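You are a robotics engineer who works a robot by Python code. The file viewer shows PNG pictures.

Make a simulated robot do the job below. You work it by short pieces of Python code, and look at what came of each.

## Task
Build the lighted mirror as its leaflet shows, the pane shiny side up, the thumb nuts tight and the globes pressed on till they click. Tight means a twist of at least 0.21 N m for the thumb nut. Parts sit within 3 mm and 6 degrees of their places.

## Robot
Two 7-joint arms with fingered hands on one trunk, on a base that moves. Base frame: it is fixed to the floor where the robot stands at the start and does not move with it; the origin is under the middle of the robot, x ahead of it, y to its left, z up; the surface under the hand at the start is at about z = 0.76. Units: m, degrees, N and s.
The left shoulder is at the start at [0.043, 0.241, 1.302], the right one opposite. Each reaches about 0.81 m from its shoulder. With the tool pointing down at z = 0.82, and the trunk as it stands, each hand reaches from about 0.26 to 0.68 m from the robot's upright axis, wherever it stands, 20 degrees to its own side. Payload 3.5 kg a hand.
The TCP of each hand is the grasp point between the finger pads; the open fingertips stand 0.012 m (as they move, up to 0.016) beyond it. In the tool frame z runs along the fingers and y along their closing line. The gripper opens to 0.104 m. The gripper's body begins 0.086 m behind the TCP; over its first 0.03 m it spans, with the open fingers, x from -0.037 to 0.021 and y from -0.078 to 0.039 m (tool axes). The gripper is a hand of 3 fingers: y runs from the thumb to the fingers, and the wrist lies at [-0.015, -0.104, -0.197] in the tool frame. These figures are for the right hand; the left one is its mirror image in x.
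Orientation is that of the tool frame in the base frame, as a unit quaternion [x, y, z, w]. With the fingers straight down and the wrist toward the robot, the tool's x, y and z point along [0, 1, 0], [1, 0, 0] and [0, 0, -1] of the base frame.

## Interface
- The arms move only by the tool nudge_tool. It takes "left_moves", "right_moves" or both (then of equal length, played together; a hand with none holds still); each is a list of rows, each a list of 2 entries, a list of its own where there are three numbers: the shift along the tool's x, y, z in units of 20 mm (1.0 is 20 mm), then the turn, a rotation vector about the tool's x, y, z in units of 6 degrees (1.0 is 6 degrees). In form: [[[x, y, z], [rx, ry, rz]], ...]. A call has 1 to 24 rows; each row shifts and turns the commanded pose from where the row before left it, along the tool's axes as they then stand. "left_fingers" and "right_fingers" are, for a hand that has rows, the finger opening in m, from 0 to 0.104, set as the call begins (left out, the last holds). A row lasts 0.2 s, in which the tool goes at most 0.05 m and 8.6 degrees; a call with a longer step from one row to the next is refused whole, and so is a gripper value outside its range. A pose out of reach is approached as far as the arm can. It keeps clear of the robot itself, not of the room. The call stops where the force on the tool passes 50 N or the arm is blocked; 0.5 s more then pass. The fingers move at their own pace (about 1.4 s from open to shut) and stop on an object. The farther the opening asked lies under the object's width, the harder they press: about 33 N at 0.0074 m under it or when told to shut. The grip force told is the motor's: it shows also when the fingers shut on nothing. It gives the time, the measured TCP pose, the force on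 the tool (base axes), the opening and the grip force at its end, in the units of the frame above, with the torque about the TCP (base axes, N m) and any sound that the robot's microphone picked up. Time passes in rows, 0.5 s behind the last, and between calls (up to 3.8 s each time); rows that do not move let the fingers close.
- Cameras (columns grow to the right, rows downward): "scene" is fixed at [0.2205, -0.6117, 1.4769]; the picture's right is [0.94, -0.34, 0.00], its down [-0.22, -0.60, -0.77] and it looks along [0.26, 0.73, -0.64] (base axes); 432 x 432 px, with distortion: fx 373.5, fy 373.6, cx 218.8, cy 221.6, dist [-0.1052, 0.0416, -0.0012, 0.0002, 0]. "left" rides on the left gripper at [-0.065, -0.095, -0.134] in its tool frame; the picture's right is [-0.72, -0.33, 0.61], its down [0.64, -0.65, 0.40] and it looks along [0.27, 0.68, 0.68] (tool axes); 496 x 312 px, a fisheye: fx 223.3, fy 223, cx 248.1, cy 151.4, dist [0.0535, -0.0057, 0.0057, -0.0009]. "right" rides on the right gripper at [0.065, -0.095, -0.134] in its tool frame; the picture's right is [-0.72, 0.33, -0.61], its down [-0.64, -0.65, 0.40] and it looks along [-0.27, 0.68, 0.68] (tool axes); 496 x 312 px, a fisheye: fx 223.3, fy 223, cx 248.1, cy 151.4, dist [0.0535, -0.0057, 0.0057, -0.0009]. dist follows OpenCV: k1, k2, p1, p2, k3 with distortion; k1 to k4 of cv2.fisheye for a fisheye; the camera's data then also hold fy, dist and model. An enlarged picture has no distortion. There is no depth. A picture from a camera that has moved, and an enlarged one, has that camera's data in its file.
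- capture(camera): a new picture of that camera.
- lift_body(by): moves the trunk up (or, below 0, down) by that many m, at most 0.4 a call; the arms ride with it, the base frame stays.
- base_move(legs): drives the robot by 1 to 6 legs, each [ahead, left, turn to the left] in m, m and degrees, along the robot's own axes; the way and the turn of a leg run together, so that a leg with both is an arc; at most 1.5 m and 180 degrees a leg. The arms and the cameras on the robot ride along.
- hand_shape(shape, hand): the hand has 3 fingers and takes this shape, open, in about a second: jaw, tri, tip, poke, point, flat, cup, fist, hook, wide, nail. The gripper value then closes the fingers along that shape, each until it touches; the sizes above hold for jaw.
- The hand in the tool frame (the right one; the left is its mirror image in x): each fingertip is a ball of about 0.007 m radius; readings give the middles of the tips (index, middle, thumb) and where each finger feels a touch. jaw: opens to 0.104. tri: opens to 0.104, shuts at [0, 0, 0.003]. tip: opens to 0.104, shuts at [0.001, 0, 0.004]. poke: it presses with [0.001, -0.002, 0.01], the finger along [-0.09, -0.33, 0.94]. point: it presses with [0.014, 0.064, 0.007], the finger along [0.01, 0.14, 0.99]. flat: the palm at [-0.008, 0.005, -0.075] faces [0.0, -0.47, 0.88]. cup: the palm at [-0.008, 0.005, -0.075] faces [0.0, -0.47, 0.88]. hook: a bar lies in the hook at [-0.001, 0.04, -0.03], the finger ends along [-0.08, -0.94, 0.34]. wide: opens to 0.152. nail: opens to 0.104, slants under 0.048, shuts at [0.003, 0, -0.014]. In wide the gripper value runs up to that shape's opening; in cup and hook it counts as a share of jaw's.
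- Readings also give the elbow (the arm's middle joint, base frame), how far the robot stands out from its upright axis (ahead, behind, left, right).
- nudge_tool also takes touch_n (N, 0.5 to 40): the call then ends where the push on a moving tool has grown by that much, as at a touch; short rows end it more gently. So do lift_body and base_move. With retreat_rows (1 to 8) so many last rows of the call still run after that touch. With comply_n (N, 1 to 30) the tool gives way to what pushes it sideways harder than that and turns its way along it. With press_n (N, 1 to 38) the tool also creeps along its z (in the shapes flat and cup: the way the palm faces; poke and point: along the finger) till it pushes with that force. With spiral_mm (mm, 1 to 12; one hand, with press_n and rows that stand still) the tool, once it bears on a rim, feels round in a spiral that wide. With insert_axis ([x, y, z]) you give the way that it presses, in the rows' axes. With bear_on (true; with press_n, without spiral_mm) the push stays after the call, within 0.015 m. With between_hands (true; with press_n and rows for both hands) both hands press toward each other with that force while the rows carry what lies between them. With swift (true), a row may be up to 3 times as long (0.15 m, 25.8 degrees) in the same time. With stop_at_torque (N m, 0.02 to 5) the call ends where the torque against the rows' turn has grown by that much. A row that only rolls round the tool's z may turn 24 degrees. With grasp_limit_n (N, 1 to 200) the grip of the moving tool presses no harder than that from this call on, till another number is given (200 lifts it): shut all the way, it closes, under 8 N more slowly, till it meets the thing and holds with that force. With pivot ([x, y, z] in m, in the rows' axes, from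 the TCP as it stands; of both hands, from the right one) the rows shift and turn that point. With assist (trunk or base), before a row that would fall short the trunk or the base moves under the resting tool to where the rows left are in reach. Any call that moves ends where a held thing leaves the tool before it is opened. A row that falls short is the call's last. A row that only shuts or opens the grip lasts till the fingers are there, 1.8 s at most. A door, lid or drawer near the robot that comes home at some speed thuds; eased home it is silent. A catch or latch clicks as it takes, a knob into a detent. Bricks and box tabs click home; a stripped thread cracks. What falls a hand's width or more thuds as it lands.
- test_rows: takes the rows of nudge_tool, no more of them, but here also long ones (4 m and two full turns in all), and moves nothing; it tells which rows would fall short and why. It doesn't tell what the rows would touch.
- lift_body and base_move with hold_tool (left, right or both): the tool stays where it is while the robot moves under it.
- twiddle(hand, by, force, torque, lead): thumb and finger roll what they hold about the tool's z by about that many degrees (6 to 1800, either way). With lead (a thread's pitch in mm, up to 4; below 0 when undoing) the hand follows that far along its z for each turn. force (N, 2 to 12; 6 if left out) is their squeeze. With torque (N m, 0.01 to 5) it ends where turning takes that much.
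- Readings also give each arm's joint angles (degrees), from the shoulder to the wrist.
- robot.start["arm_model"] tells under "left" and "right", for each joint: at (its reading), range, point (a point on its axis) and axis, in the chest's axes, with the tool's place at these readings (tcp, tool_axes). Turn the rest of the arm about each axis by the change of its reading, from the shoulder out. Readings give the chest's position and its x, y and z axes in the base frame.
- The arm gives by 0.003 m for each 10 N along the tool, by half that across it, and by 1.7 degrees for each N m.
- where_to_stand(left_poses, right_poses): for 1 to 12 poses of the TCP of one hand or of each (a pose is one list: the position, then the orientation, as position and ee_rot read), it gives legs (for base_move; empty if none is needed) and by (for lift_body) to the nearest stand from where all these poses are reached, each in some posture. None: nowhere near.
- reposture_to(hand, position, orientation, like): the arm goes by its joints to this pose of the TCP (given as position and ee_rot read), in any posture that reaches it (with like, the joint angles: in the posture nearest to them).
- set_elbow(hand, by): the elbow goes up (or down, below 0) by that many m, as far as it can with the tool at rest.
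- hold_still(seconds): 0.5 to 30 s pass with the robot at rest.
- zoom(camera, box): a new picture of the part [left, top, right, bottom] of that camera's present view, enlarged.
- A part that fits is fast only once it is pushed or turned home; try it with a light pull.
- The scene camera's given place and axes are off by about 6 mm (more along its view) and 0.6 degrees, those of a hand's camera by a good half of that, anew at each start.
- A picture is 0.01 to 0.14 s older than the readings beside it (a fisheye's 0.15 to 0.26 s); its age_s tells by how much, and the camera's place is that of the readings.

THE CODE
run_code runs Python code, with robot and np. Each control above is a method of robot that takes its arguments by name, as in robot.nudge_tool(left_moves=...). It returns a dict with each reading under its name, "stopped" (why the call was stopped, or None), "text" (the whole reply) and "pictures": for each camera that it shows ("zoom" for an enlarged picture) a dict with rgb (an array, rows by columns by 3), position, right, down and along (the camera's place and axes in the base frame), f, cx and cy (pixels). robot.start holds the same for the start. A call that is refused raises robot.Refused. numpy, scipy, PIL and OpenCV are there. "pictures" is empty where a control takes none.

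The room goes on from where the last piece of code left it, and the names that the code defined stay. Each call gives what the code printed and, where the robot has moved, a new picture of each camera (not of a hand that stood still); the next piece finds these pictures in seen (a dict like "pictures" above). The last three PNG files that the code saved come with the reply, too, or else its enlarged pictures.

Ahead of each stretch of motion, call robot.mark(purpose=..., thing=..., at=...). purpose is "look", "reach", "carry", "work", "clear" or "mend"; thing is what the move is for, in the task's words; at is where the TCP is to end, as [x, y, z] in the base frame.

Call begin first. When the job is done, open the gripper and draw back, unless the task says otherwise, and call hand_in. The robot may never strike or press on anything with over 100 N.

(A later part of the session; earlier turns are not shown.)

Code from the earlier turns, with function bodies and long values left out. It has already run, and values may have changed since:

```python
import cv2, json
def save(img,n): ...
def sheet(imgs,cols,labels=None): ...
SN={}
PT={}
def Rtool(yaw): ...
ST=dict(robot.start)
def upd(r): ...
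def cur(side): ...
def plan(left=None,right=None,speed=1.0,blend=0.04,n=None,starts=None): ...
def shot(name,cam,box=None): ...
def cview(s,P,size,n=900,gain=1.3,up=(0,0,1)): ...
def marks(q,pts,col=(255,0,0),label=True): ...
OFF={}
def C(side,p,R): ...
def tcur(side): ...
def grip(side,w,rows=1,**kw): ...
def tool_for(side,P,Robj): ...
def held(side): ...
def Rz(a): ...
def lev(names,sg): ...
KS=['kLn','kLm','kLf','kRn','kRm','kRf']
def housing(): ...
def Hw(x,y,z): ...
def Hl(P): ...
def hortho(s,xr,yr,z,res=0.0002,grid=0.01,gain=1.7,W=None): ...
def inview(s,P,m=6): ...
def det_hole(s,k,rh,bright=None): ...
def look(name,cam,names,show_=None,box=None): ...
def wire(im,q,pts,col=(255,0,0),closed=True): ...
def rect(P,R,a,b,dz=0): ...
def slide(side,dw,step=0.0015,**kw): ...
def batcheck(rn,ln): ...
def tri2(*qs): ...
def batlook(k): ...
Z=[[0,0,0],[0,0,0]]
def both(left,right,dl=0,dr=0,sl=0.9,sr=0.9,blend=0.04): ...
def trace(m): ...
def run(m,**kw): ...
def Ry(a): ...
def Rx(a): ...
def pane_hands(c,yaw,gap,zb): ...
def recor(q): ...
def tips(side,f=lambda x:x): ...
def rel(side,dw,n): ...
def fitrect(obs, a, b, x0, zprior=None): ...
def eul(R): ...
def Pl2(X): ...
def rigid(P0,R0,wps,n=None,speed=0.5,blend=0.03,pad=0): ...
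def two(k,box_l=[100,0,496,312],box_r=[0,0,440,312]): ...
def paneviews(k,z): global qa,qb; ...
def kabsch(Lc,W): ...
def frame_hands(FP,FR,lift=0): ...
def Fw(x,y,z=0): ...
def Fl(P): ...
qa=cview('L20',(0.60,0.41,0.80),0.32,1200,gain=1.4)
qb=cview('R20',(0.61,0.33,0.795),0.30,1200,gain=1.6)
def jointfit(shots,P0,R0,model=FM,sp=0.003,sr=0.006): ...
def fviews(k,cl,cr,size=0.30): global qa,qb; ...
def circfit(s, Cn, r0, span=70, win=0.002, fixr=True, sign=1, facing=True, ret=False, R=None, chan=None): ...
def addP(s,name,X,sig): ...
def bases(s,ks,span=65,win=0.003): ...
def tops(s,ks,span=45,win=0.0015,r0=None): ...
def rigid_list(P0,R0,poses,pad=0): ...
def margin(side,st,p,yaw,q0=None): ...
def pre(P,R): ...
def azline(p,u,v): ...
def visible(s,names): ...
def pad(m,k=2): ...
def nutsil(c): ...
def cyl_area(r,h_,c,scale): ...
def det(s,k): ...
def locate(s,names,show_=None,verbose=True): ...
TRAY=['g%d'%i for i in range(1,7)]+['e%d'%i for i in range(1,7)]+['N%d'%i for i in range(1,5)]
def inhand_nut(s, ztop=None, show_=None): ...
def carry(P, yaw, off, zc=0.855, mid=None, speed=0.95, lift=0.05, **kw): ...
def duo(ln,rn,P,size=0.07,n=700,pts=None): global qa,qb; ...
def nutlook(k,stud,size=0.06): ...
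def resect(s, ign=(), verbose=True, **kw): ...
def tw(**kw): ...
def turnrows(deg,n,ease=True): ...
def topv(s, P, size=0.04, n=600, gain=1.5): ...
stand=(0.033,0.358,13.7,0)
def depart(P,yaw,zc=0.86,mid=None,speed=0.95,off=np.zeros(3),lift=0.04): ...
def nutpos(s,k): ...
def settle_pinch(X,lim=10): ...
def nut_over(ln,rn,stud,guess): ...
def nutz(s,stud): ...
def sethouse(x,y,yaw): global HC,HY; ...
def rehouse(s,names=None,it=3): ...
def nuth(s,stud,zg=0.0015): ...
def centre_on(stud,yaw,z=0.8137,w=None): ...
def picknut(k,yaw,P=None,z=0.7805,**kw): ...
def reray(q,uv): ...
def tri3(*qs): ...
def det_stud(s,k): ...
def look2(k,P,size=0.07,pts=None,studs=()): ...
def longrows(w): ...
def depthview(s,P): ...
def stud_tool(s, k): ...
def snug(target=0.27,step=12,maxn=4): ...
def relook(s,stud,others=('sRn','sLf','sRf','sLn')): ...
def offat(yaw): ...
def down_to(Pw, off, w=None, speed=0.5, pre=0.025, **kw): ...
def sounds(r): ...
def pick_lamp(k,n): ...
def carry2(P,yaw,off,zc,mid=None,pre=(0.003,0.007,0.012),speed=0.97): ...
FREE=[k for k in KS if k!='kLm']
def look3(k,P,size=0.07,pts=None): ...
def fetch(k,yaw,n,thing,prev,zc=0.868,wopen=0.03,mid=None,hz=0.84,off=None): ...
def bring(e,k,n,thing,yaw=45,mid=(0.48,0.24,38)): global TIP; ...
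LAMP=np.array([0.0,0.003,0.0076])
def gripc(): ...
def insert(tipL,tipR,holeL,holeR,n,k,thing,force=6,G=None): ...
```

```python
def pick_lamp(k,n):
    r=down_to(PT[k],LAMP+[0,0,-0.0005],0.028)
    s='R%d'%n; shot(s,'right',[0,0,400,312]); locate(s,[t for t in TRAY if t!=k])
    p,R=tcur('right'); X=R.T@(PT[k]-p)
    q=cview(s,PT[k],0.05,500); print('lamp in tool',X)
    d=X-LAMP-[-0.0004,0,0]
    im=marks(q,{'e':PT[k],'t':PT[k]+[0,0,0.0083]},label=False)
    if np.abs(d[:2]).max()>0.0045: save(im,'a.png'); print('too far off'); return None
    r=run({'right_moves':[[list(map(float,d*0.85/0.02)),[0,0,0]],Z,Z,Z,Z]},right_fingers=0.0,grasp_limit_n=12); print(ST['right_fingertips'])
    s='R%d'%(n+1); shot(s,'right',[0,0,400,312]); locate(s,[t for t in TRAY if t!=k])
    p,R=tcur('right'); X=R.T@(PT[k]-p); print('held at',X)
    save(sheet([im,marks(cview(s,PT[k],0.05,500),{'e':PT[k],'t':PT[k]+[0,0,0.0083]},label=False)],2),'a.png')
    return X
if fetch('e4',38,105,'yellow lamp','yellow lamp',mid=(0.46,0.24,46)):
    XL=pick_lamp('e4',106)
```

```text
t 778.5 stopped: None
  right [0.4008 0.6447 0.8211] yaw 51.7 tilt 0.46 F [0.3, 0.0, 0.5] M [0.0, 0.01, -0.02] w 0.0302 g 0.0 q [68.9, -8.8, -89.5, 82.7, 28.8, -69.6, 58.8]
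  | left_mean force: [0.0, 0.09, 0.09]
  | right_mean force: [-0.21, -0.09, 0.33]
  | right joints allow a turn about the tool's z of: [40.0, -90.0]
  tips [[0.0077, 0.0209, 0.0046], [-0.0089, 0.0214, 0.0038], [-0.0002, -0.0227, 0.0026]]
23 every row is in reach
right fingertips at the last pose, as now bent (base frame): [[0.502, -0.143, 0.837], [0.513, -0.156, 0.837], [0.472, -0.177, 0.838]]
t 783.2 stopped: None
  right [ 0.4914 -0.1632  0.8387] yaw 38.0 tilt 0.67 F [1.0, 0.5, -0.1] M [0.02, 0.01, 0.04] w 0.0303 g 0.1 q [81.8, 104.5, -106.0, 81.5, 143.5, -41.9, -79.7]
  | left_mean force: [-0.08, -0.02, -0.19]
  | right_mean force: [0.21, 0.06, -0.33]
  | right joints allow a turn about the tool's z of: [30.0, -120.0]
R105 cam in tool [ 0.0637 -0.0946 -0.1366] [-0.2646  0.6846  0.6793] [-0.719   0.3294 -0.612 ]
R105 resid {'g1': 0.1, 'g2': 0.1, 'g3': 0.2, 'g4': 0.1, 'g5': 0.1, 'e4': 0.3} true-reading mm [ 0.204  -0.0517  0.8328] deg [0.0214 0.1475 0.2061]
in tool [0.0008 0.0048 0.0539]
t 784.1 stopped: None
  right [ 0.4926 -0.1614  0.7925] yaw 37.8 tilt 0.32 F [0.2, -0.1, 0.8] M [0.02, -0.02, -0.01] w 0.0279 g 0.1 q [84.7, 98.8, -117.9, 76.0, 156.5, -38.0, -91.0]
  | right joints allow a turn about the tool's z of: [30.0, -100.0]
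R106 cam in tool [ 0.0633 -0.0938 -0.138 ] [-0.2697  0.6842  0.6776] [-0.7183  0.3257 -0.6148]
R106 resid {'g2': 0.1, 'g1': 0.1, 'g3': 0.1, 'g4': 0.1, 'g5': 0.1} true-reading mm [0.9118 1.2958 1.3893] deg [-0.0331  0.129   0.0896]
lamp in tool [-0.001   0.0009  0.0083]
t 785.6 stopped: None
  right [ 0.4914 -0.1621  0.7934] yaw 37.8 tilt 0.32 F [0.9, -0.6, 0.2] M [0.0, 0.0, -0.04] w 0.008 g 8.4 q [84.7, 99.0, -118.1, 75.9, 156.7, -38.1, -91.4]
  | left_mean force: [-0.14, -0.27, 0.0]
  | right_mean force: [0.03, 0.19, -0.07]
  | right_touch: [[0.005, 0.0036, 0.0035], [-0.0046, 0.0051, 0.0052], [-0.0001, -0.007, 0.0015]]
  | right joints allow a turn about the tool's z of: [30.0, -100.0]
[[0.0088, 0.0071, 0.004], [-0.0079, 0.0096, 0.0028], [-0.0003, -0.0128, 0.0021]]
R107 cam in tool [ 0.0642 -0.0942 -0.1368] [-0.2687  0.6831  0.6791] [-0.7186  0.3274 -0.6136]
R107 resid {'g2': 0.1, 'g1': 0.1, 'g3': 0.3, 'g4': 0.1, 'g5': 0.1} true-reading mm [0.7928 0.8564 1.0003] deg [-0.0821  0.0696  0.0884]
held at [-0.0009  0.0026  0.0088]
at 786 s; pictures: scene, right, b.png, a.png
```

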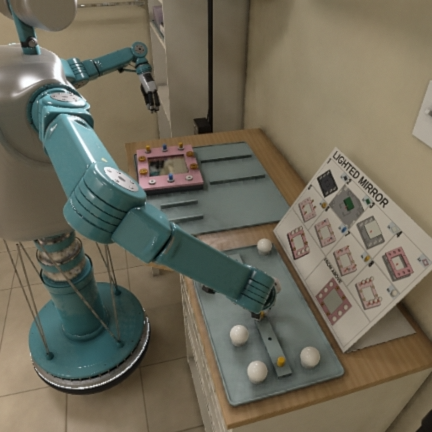

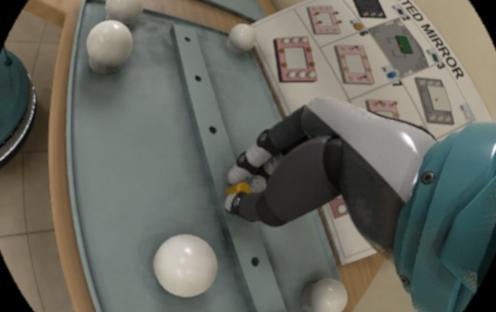

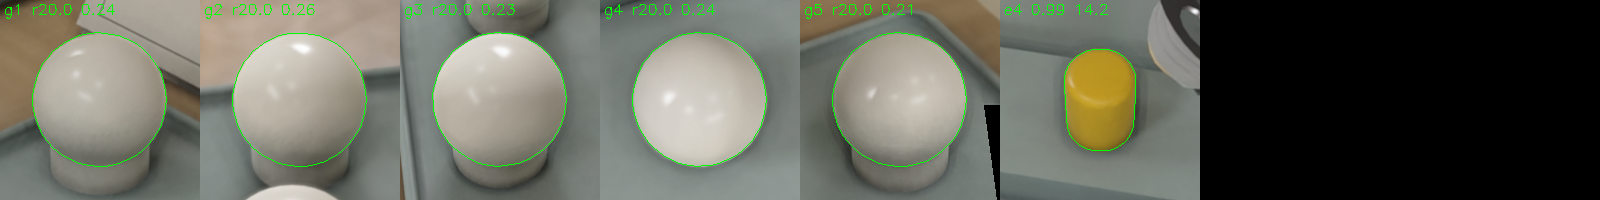

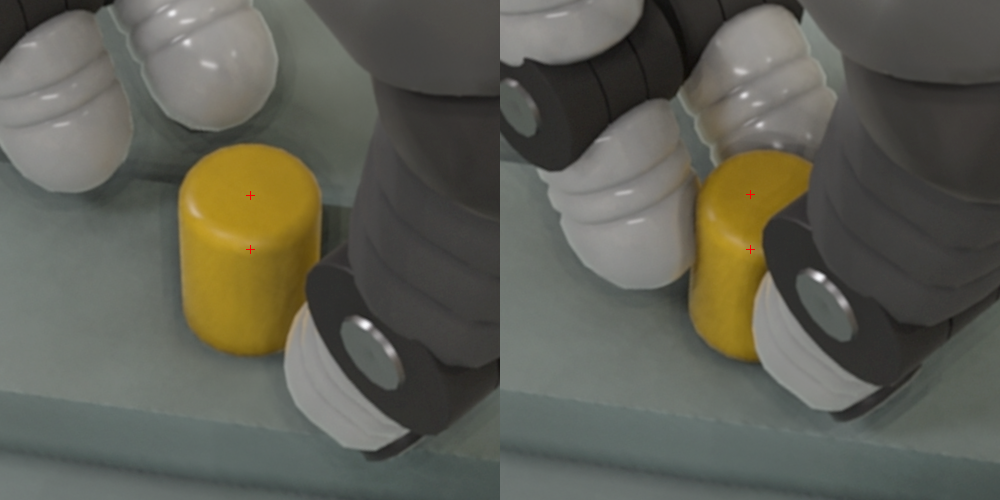

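```python
bring('e4','kRf',108,'yellow lamp',yaw=48,mid=(0.49,0.15,44))
```

```text
20 every row is in reach
right fingertips at the last pose, as now bent (base frame): [[0.488, 0.425, 0.839], [0.502, 0.415, 0.84], [0.481, 0.404, 0.841]]
t 789.8 stopped: None
  right [0.4897 0.4123 0.8432] yaw 48.3 tilt 0.26 F [-0.4, -1.3, -0.8] M [0.01, -0.01, -0.01] w 0.0057 g 12.4 q [67.7, 36.4, -81.3, 118.0, 36.0, -67.0, 49.8]
  | right_touch: [[0.0035, 0.0035, 0.0046], [-0.0062, 0.0055, 0.0041], [-0.0007, -0.0056, 0.0025]]
  | right joints allow a turn about the tool's z of: [120.0, -200.0]
L108 cam in tool [-0.065  -0.0948 -0.134 ] [0.2681 0.6834 0.679 ] [-0.7199 -0.3262  0.6126]
R108 cam in tool [ 0.0635 -0.0931 -0.137 ] [-0.2675  0.6831  0.6796] [-0.7219  0.325  -0.6109]
R108 resid {'kRn': 0.3, 'kRf': 0.9, 'sLn': 0.3, 'sLf': 0.2, 'sRn': 0.5, 'sRf': 1.0} true-reading mm [1.2364 0.1437 3.2498] deg [-0.2931  0.2993 -0.1921]
[-0.003  -0.0016  0.0136]
at 790 s; pictures: scene, right, a.png
```

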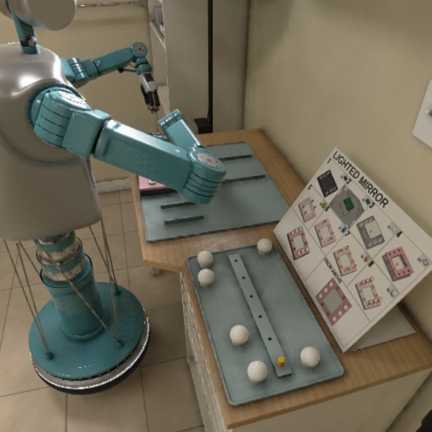

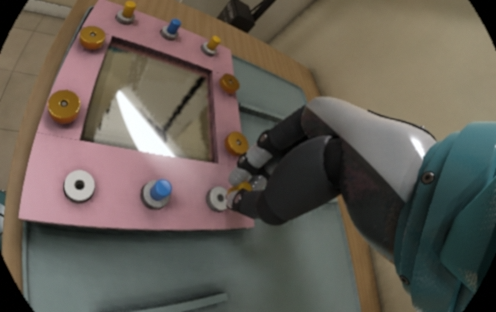

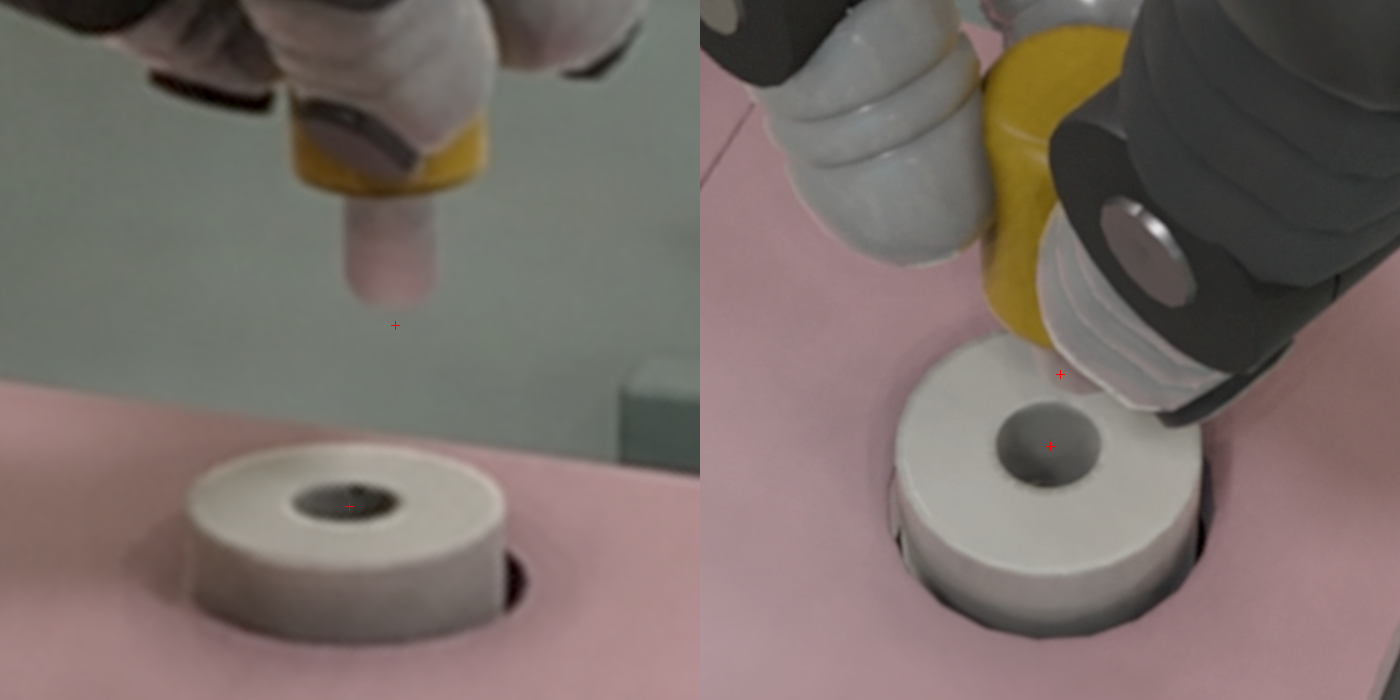

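```python
insert((391,297),(381,370),(346,501),(348,445),109,'kRf','yellow lamp')
```

```text
tip-hole [-0.0027 -0.0032  0.0146] 0.0004244944150815691 0.00018680986165276606 tip in tool [-0.0022  0.0014  0.0262]
lean [-0.0008 -0.0002  0.    ]
t 792.9 stopped: None
  right [0.493  0.4161 0.8215] yaw 48.3 tilt 0.11 F [-0.4, 0.4, 6.6] M [0.01, -0.01, -0.03] w 0.0062 g 12.8 q [65.2, 35.6, -82.2, 114.8, 33.2, -63.9, 49.3]
  | left_mean force: [0.04, 0.01, -0.14]
  | right_mean force: [-0.43, 0.92, 5.59]
  | right_touch: [[0.0054, 0.002, 0.0043], [-0.0061, 0.0054, 0.0044], [-0.0011, -0.0067, 0.0016]]
  | right joints allow a turn about the tool's z of: [130.0, -200.0]
[]
L109 cam in tool [-0.0648 -0.0948 -0.1342] [0.2672 0.6834 0.6794] [-0.7208 -0.3262  0.6116]
R109 cam in tool [ 0.0626 -0.0951 -0.1351] [-0.2689  0.6841  0.678 ] [-0.7196  0.3252 -0.6135]
R109 resid {'kRn': 0.5, 'sLn': 0.2, 'sLf': 0.3, 'sRn': 0.4, 'sRf': 0.6} true-reading mm [ 0.8678 -0.8247 -0.5454] deg [-0.1552 -0.0105 -0.0954]
tip depth [ 0.0003 -0.0001 -0.0109]
at 793 s; pictures: scene, right, a.png
```

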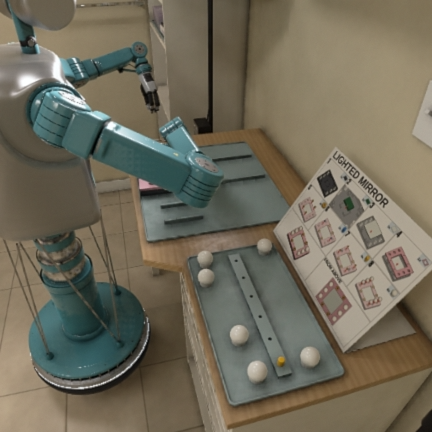

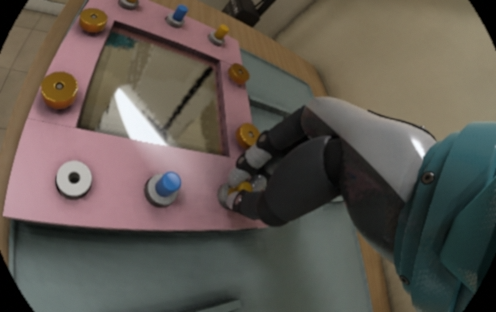

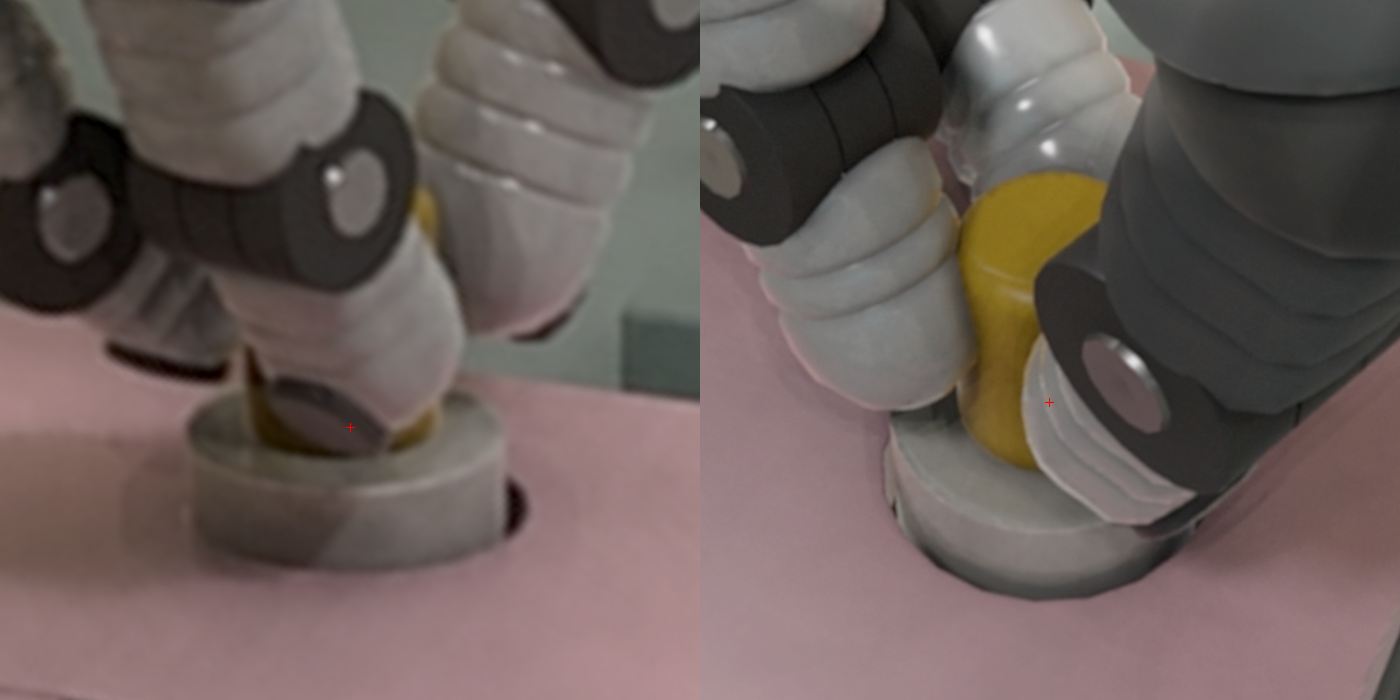

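```python
if fetch('e6',-60,110,'yellow lamp','yellow lamp',mid=(0.5,0.1,5),hz=0.845):
    save(topv('R110',PT['e6']*[1,1,0]+[0,0,0.79],0.18,600),'a.png')
```

```text
t 794.7 stopped: None
  right [0.493  0.4161 0.8214] yaw 48.3 tilt 0.11 F [0.1, -0.8, 0.1] M [0.01, 0.0, 0.0] w 0.0297 g 0.0 q [65.2, 35.6, -82.1, 114.9, 33.2, -64.0, 49.3]
  | left_mean force: [0.08, -0.08, -0.02]
  | right_mean force: [-0.14, 0.12, 0.83]
  | right joints allow a turn about the tool's z of: [130.0, -200.0]
  tips [[0.0094, 0.0213, 0.0035], [-0.0087, 0.0221, 0.0044], [0.0003, -0.0227, 0.0023]]
21 every row is in reach
right fingertips at the last pose, as now bent (base frame): [[0.499, -0.298, 0.839], [0.484, -0.307, 0.839], [0.469, -0.263, 0.84]]
t 799.0 stopped: None
  right [ 0.4818 -0.2842  0.8411] yaw -60.1 tilt 0.26 F [-0.2, -0.9, 0.0] M [-0.01, 0.02, -0.03] w 0.03 g 0.1 q [51.3, 105.5, -84.7, 91.2, 51.7, -39.0, 94.0]
  | left_mean force: [-0.17, -0.13, -0.16]
  | right_mean force: [-0.45, -0.58, -0.17]
  | right joints allow a turn about the tool's z of: [100.0, -30.0]
R110 cam in tool [ 0.0662 -0.094  -0.1365] [-0.271   0.6845  0.6768] [-0.7198  0.3227 -0.6146]
R110 resid {'g5': 0.1, 'g6': 0.2, 'e6': 0.2} true-reading mm [2.8415 2.7441 0.9831] deg [ 0.1572  0.0288 -0.1664]
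in tool [-0.0007  0.0024  0.0566]
at 799 s; pictures: scene, right, b.png, a.png
```

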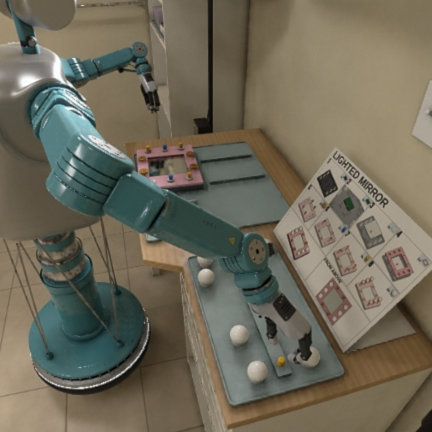

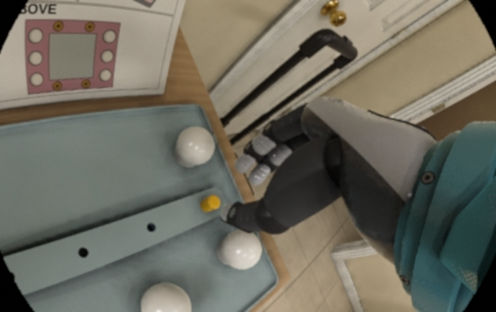

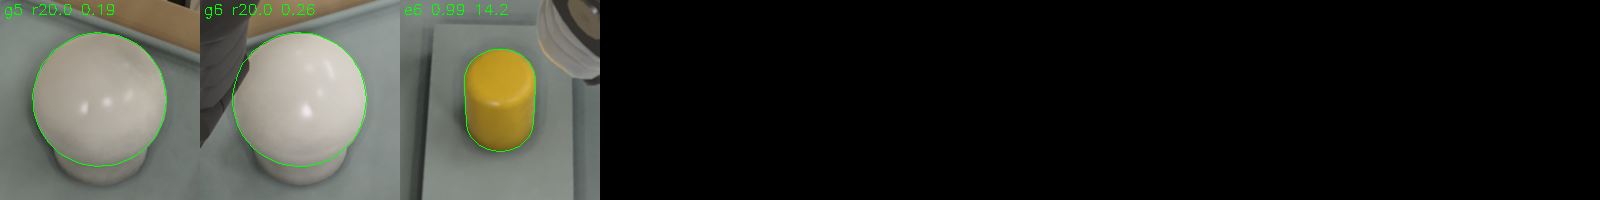

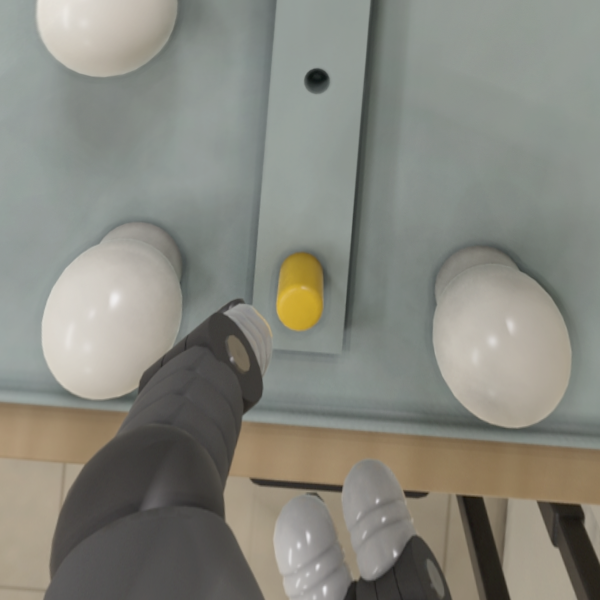

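```python
XL=pick_lamp('e6',111)
```

```text
t 800.1 stopped: None
  right [ 0.4799 -0.283   0.7945] yaw -60.1 tilt 0.32 F [0.0, 0.1, -1.3] M [-0.01, 0.02, 0.01] w 0.0283 g 0.0 q [49.8, 99.7, -89.7, 86.9, 44.4, -35.2, 103.2]
  | right joints allow a turn about the tool's z of: [90.0, -90.0]
R111 cam in tool [ 0.0663 -0.0941 -0.1356] [-0.2702  0.6838  0.6778] [-0.7197  0.3242 -0.614 ]
R111 resid {'g5': 0.1, 'g6': 0.1} true-reading mm [ 2.7181  3.4518 -0.503 ] deg [ 0.2238  0.0566 -0.1566]
lamp in tool [-0.      0.0049  0.0085]
t 801.6 stopped: None
  right [ 0.4798 -0.2843  0.7929] yaw -60.1 tilt 0.32 F [-0.3, 0.3, 0.7] M [0.03, -0.02, -0.01] w 0.0055 g 8.3 q [49.7, 99.4, -89.7, 86.2, 44.8, -34.8, 102.8]
  | left_mean force: [-0.04, 0.21, 0.13]
  | right_mean force: [-0.05, -0.17, 0.38]
  | right_touch: [[0.0069, 0.006, 0.0045], [-0.0037, 0.0043, 0.0036], [0.0009, -0.0065, 0.003]]
  | right joints allow a turn about the tool's z of: [90.0, -90.0]
[[0.0087, 0.0106, 0.0038], [-0.0089, 0.0068, 0.0045], [-0.0005, -0.011, 0.0028]]
R112 cam in tool [ 0.0658 -0.0929 -0.1345] [-0.2702  0.683   0.6787] [-0.7184  0.3263 -0.6144]
R112 resid {'g5': 0.1, 'g6': 0.1} true-reading mm [3.4297 2.55   0.8779] deg [ 0.2195  0.0805 -0.1342]
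held at [0.0005 0.0027 0.0082]
at 802 s; pictures: scene, right, a.png
```

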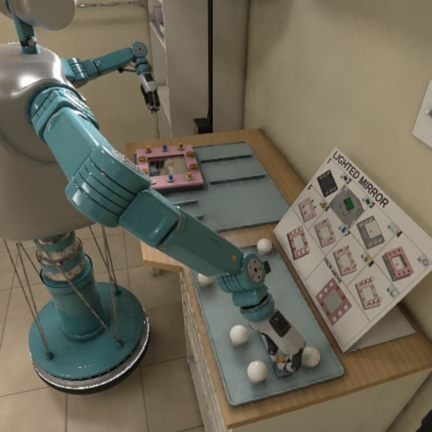

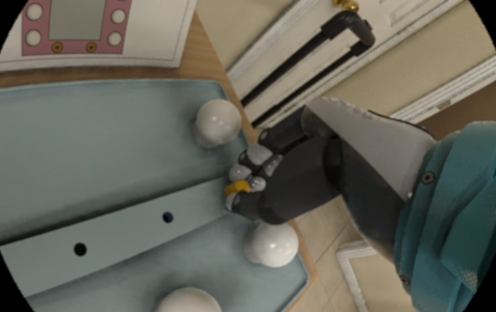

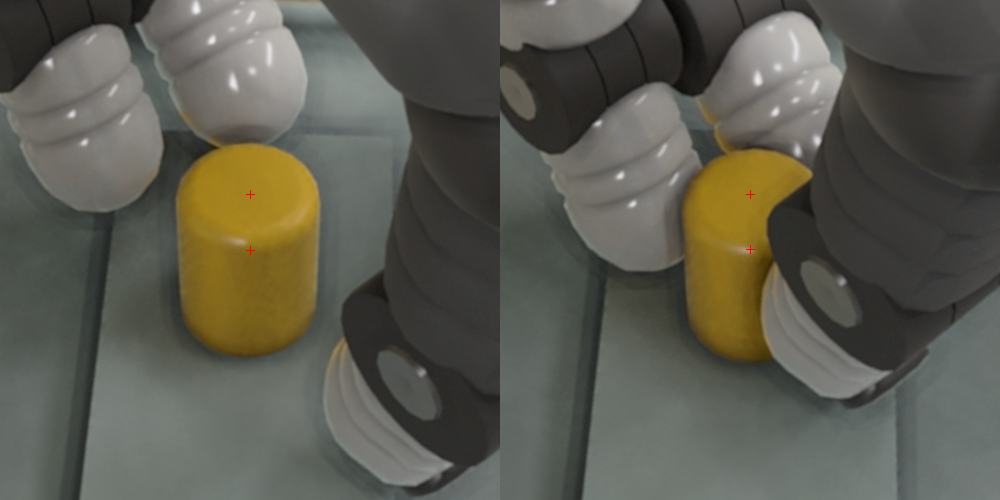

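```python
bring('e6','kRn',113,'yellow lamp',yaw=58,mid=(0.47,0.12,12))
```

```text
24 right hand would fall short: row 15, 16, 17 (row 15: joint 4 at its end (1 is at the shoulder); short by 0.035 m and 5.0 degrees; another posture of the arm reaches the last pose; with assist the robo
at 802 s; pictures: scene
```

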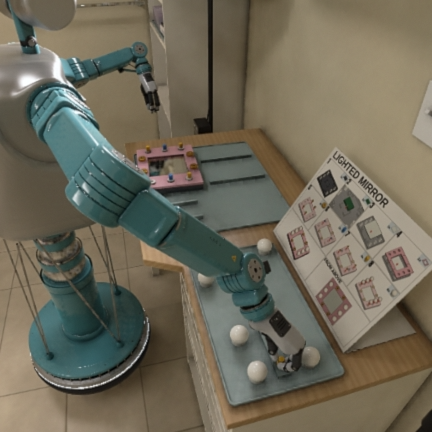

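```python
def carry3(P,yaw,off,zc,mids,pre=(0.003,0.008,0.014),speed=0.99):
    R=Rtool(yaw); pT=np.array(P)-R@off; p0,R0=cur('right'); pc,Rc=C('right',pT,R)
    rows=[[list(map(float,R0.T@np.array([0,0,v])/0.02)),[0,0,0]] for v in pre]; p1=p0+[0,0,sum(pre)]
    w=[((p0[0],p0[1],zc),R0)]+[((mx,my,zc+0.003),Rtool(my_)) for mx,my,my_ in mids]
    w+=[((pc[0],pc[1],max(zc,pc[2]+0.02)),Rc),(pc,Rc)]
    m=plan(right=w,speed=speed,blend=0.035,starts={'right':(p1,R0)})
    rows+=m['right_moves']
    if len(rows)<24: rows.append(Z)
    return {'right_moves':rows}
def firstok(ms):
    for i,m in enumerate(ms):
        n=len(m['right_moves'])
        t=robot.test_rows(**m)['text'] if n<=24 else 'long'
        print(i,n,t[:110].replace('\n',' '))
        if t.startswith('every'): return m
k='kRn'
m=firstok([carry3(PT[k]+[0,0,0.031],y,XL,0.868,md) for y,md in [(60,[(0.51,0.2,32)]),(62,[(0.53,0.24,40)]),(65,[(0.52,0.3,52)]),(70,[(0.5,0.3,58)])]])
if m:
    robot.mark(purpose='carry',thing='yellow lamp',at=list(map(float,PT[k]+[0,0,0.016])))
    r=run(m)
    if len(m['right_moves'])==24 and m['right_moves'][-1]!=Z: r=upd(robot.hold_still(seconds=0.5))
    TIP=XL+[0,-0.0003,0.0186]
    look3(113,PT[k]+[0,0,0.012],0.05)
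    p,R=tcur('right'); Pt=p+R@TIP; print(Pt-PT[k])
    duo('L113','R113',PT[k]+[0,0,0.012],0.05,pts={'s':PT[k],'t':Pt})
```

```text
0 24 every row is in reach right fingertips at the last pose, as now bent (base frame): [[0.371, 0.443, 0.84], [0.3
t 806.8 stopped: None
  right [0.3735 0.4303 0.8454] yaw 59.9 tilt 0.51 F [0.1, -0.5, -0.6] M [0.02, 0.01, -0.06] w 0.0047 g 12.2 q [59.6, 32.0, -83.1, 133.3, 26.9, -76.7, 50.3]
  | right_touch: [[0.0061, 0.0074, 0.003], [-0.006, 0.0022, 0.0029], [0.0007, -0.0056, 0.0033]]
  | right joints allow a turn about the tool's z of: [40.0, -230.0]
L113 cam in tool [-0.0651 -0.0948 -0.134 ] [0.2683 0.6835 0.6789] [-0.7198 -0.3261  0.6128]
R113 cam in tool [ 0.0617 -0.0958 -0.1359] [-0.2668  0.6853  0.6776] [-0.7188  0.3269 -0.6136]
R113 resid {'kRn': 0.1, 'sLn': 0.2} true-reading mm [ 2.0089 -1.5242  0.315 ] deg [-0.147   0.1012  0.119 ]
[ 0.003  -0.0008  0.0134]
at 807 s; pictures: scene, right, a.png
```

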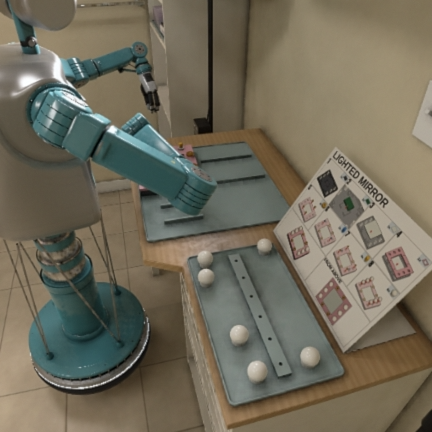

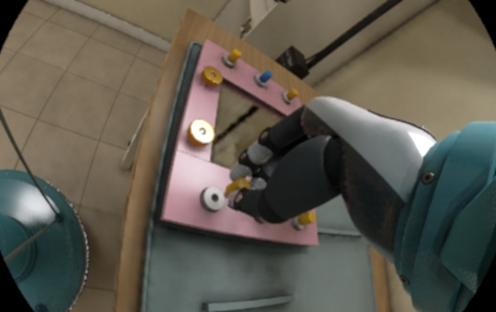

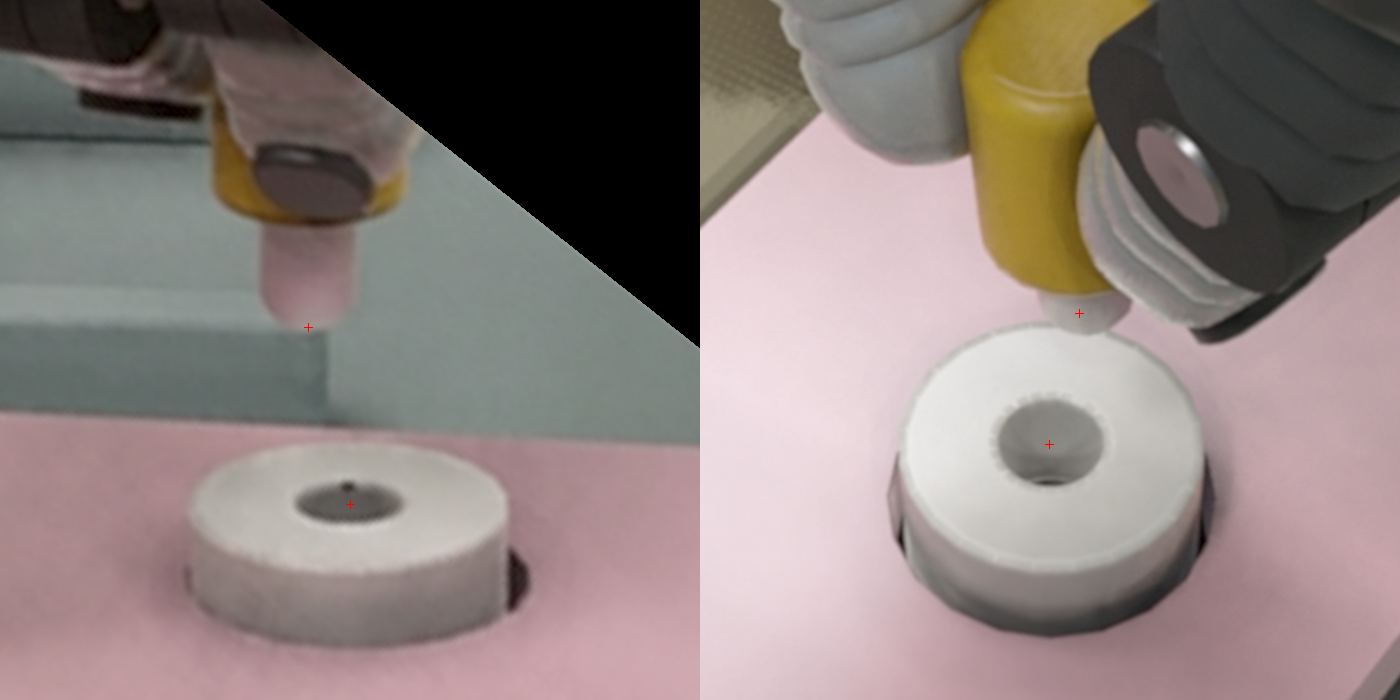

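```python
insert((308,321),(385,310),(349,502),(351,442),114,'kRn','yellow lamp',G=np.array([0.0002,0.002,0]))
```

```text
tip-hole [ 0.003  -0.0011  0.0136] 8.750743741809755e-05 4.412702982173311e-05 tip in tool [0.0002 0.0021 0.0265]
lean [0.     0.0001 0.    ]
t 810.0 stopped: None
  right [0.3716 0.4311 0.8206] yaw 60.0 tilt 0.41 F [-0.2, -2.2, 6.7] M [0.05, 0.02, 0.01] w 0.0022 g 12.2 q [56.7, 32.1, -84.8, 130.7, 23.2, -73.8, 49.7]
  | left_mean force: [-0.01, 0.03, 0.01]
  | right_mean force: [0.12, -0.55, 1.44]
  | right_touch: [[0.0068, 0.0058, 0.004], [-0.005, 0.0029, 0.0039], [0.0014, -0.005, 0.0029]]
  | right joints allow a turn about the tool's z of: [50.0, -230.0]
[]
L114 cam in tool [-0.0651 -0.0947 -0.134 ] [0.2685 0.6833 0.6789] [-0.7197 -0.3262  0.6129]
R114 cam in tool [ 0.0629 -0.0957 -0.136 ] [-0.2678  0.6844  0.6781] [-0.7206  0.3248 -0.6125]
no landmarks
no landmarks
R114 resid {'sLn': 0.1, 'sRn': 0.0} true-reading mm [ 1.0692 -1.413   0.3642] deg [-0.0367  0.1919 -0.2031]
tip depth [ 0.0001 -0.     -0.011 ]
at 810 s; pictures: scene, right, a.png
```

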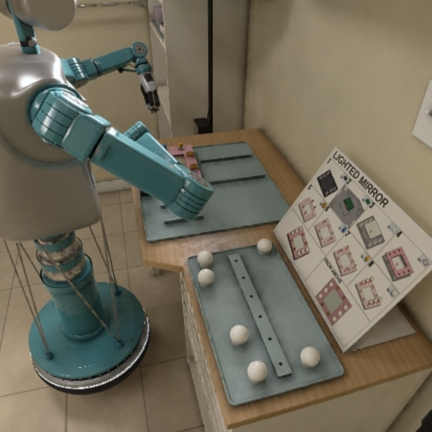

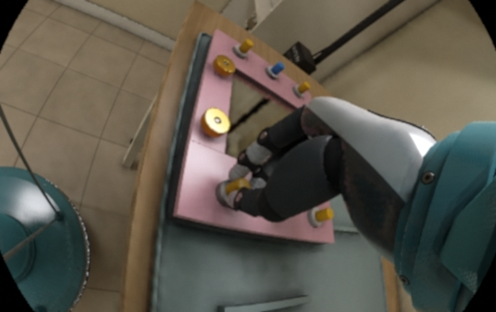

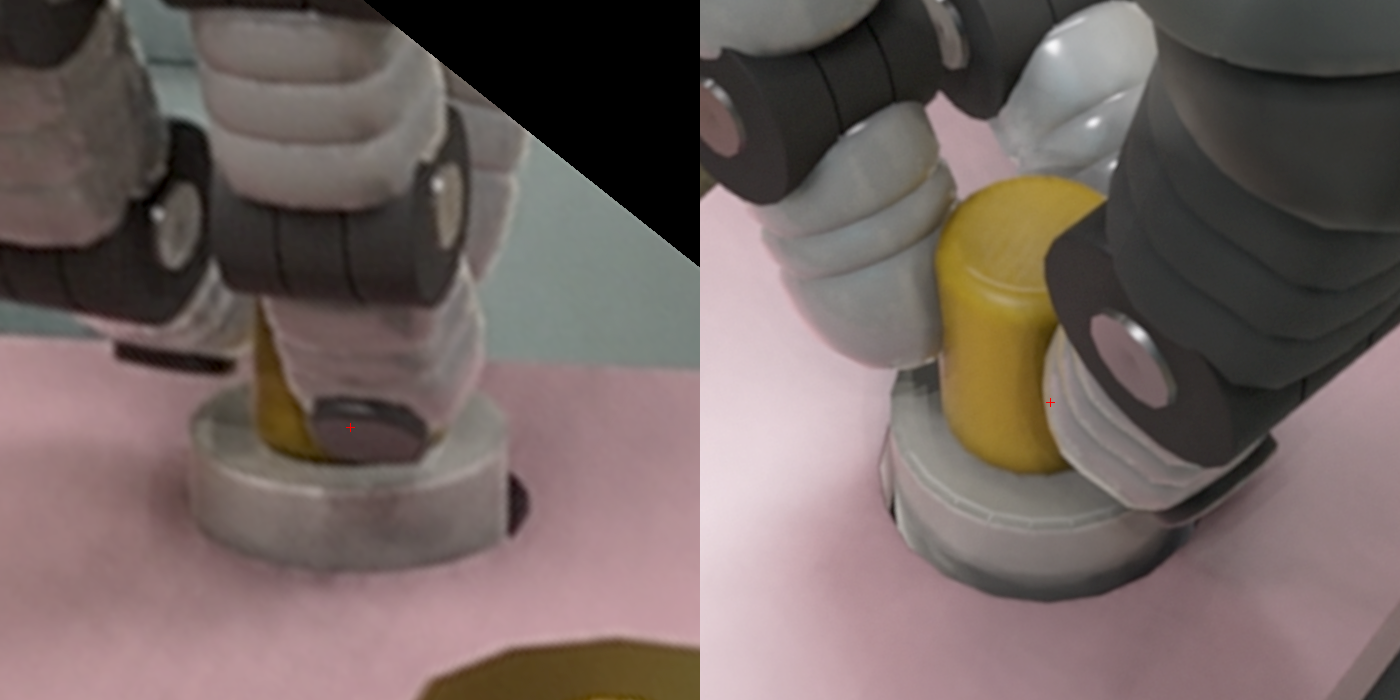

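```python
for s in ['g1','g2','g3','g4','g5','g6']:
    print(s,np.round(PT[s],4),[(y,round(float(margin('right',stand,PT[s]+[0,0,0.005],y)[2])),round(float(margin('right',stand,PT[s]+[0,0,0.09],y)[2]))) for y in range(-55,80,15)])
for s in KS:
    print(s,[(y,round(float(margin('right',stand,PT[s]+[0,0,0.024],y)[2])),round(float(margin('right',stand,PT[s]+[0,0,0.08],y)[2]))) for y in range(40,110,15)])
def ring(P,r,z,n=48): return [P*[1,1,0]+[r*np.cos(a),r*np.sin(a),z] for a in np.linspace(0,2*np.pi,n)]
def drawring(q,im,pts,col=(255,0,0)):
    d=np.array(pts)-q['position']; zz=d@q['along']; u=q['f']*(d@q['right'])/zz+q['cx']; v=q['f']*(d@q['down'])/zz+q['cy']
    for a,b in zip(u,v): cv2.circle(im,(int(round(a)),int(round(b))),1,col,-1)
I=[]
for s,g in (('R106','g1'),('R106','g2'),('R60','g4')):
    q=cview(s,PT[g]-[0,0,0.006],0.07,520,gain=1.5); im=q['rgb'].copy(); drawring(q,im,ring(PT[g],0.0147,0.7655)); I.append(im); print(np.degrees(np.arcsin(-q['along'][2])))
save(sheet(I,3),'a.png')
```

```text
g1 [0.5986 0.0412 0.7899] [(-55, 16, 4), (-40, 23, 9), (-25, 33, 19), (-10, 35, 24), (5, 38, 29), (20, 43, 28), (35, 43, 27), (50, 40, 23), (65, 32, 13)]
g2 [0.4313 0.049  0.7899] [(-55, 6, 0), (-40, 4, 0), (-25, 3, 0), (-10, 4, 0), (5, 7, 0), (20, 11, 2), (35, 16, 7), (50, 22, 13), (65, 27, 19)]
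g3 [ 0.4129 -0.0139  0.7899] [(-55, 6, 0), (-40, 5, 0), (-25, 6, 0), (-10, 9, 0), (5, 12, 3), (20, 17, 8), (35, 23, 14), (50, 28, 20), (65, 30, 26)]
g4 [ 0.4275 -0.1963  0.7899] [(-55, 31, 23), (-40, 33, 25), (-25, 37, 29), (-10, 42, 34), (5, 42, 35), (20, 37, 24), (35, 25, 23), (50, 21, 23), (65, 17, 19)]
g5 [ 0.5452 -0.2962  0.7899] [(-55, 46, 38), (-40, 44, 44), (-25, 38, 44), (-10, 29, 39), (5, 13, 27), (20, -14, 7), (35, -14, -14), (50, -14, -14), (65, -14, -14)]
g6 [ 0.4291 -0.2883  0.7899] [(-55, 43, 33), (-40, 47, 37), (-25, 47, 38), (-10, 46, 37), (5, 42, 35), (20, 31, 31), (35, 15, 26), (50, -14, 13), (65, -14, -14)]
kLn [(40, 9, 11), (55, 13, 14), (70, 16, 17), (85, 17, 14), (100, 16, 15)]
kLm [(40, 11, 12), (55, 14, 14), (70, 17, 15), (85, 18, 18), (100, 16, 16)]
kLf [(40, 14, 12), (55, 14, 15), (70, 17, 16), (85, 16, 18), (100, 11, 14)]
kRn [(40, 12, 7), (55, 12, 7), (70, 14, 9), (85, 18, 13), (100, 23, 19)]
kRm [(40, 19, 13), (55, 20, 15), (70, 23, 18), (85, 28, 23), (100, 34, 30)]
kRf [(40, 28, 20), (55, 30, 25), (70, 34, 30), (85, 40, 34), (100, 39, 32)]
25.272013164829747
32.62410835479887
34.760365207682575
at 810 s; pictures: a.png
```

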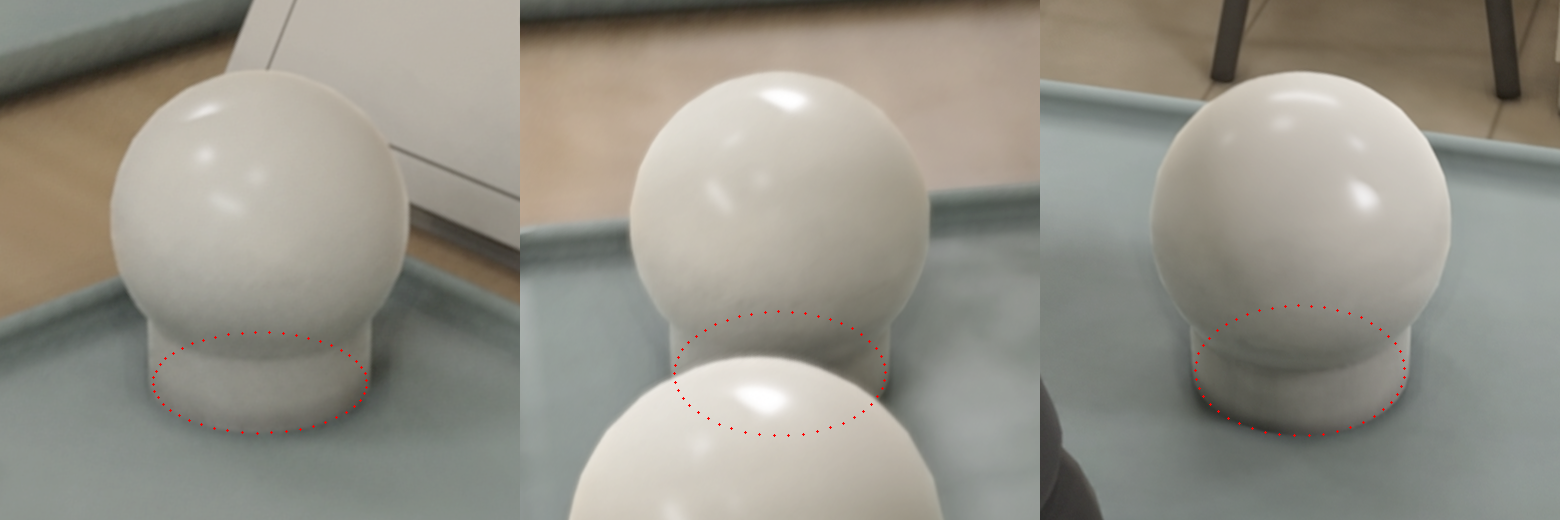

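```python
GL=np.array([-0.0003,0.0025,0.0045])
def depart3(P,yaw,zc,mids,off,speed=0.97,lift=0.04):
    R=Rtool(yaw); pT=np.array(P)-R@(off*[1,1,0]); p0,R0=cur('right'); pc,Rc=C('right',pT,R)
    w=[((p0[0],p0[1],max(zc,p0[2]+lift)),R0)]+[((mx,my,zc),Rtool(y_)) for mx,my,y_ in mids]+[(pc,Rc)]
    m=plan(right=w,speed=speed,blend=0.035)
    if len(m['right_moves'])<24: m['right_moves'].append(Z)
    return m
def fetchg(k,yaw,n,prev,zc,midsl,wrel,hz=0.852):
    OFF['right']=(np.array([0.0008,0.0008,0.0008]),np.eye(3))
    m=firstok([depart3(PT[k]*[1,1,0]+[0,0,hz],yaw,zc,md,GL) for md in midsl])
    if m is None: return False
    if wrel is not None:
        robot.mark(purpose='clear',thing=prev,at=list(map(float,cur('right')[0]+[0,0,0.04])))
        grip('right',wrel,1)
    robot.mark(purpose='reach',thing='globe',at=list(map(float,PT[k]+[0,0,0.004])))
    r=run(m,right_fingers=0.058)
    shot('R%d'%n,'right'); locate('R%d'%n,TRAY,'b.png')
    p,R=tcur('right'); print('in tool',R.T@(PT[k]-p))
    return True
print(TRAY)
fetchg('g1',50,115,'yellow lamp',0.868,[[(0.5,0.28,55)],[(0.52,0.3,58)]],0.03)
shot('L115','left',[100,0,400,200]); SN['L115']=SN['L41'].copy()
pts={k:PT[k]+[0,0,0.0168] for k in KS}; pts.update({k+'b':PT[k] for k in KS})
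save(sheet([marks(cview('L115',PT[k]+[0,0,0.006],0.04,260,gain=1.5),{'a':PT[k],'b':PT[k]+[0,0,0.0168]},label=False) for k in KS],6,KS),'a.png')
```

```text
['g1', 'g2', 'g3', 'g4', 'g5', 'g6']
0 14 every row is in reach right fingertips at the last pose, as now bent (base frame): [[0.594, 0.05, 0.845], [0.6
t 812.2 stopped: None
  right [0.3713 0.43   0.8219] yaw 60.0 tilt 0.41 F [0.2, -0.3, 0.3] M [0.02, -0.02, 0.01] w 0.0285 g 0.1 q [56.7, 32.1, -84.8, 130.9, 23.2, -74.0, 49.7]
  | left_mean force: [0.12, -0.07, 0.02]
  | right_mean force: [0.07, -0.11, 0.46]
  | right joints allow a turn about the tool's z of: [50.0, -230.0]
  tips [[0.0089, 0.0218, 0.004], [-0.009, 0.0219, 0.0039], [0.0006, -0.0227, 0.0031]]
t 815.4 stopped: None
  right [0.5944 0.0373 0.8503] yaw 50.2 tilt 0.11 F [-0.7, -0.1, -0.5] M [-0.02, -0.01, 0.02] w 0.0568 g 0.1 q [58.8, 83.8, -69.5, 93.5, 109.4, -39.6, -41.3]
  | right joints allow a turn about the tool's z of: [10.0, -140.0]
R115 cam in tool [ 0.0634 -0.0938 -0.1355] [-0.2684  0.6826  0.6797] [-0.7203  0.3263 -0.6121]
R115 resid {'g1': 0.1, 'g2': 0.1} true-reading mm [ 0.773  -0.3826  0.2788] deg [-0.1338  0.2173  0.0066]
in tool [0.0001 0.0057 0.0606]
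L115 cam in tool [-0.0651 -0.0948 -0.134 ] [0.2683 0.6835 0.6789] [-0.7197 -0.3262  0.6128]
at 815 s; pictures: scene, right, b.png, a.png
```

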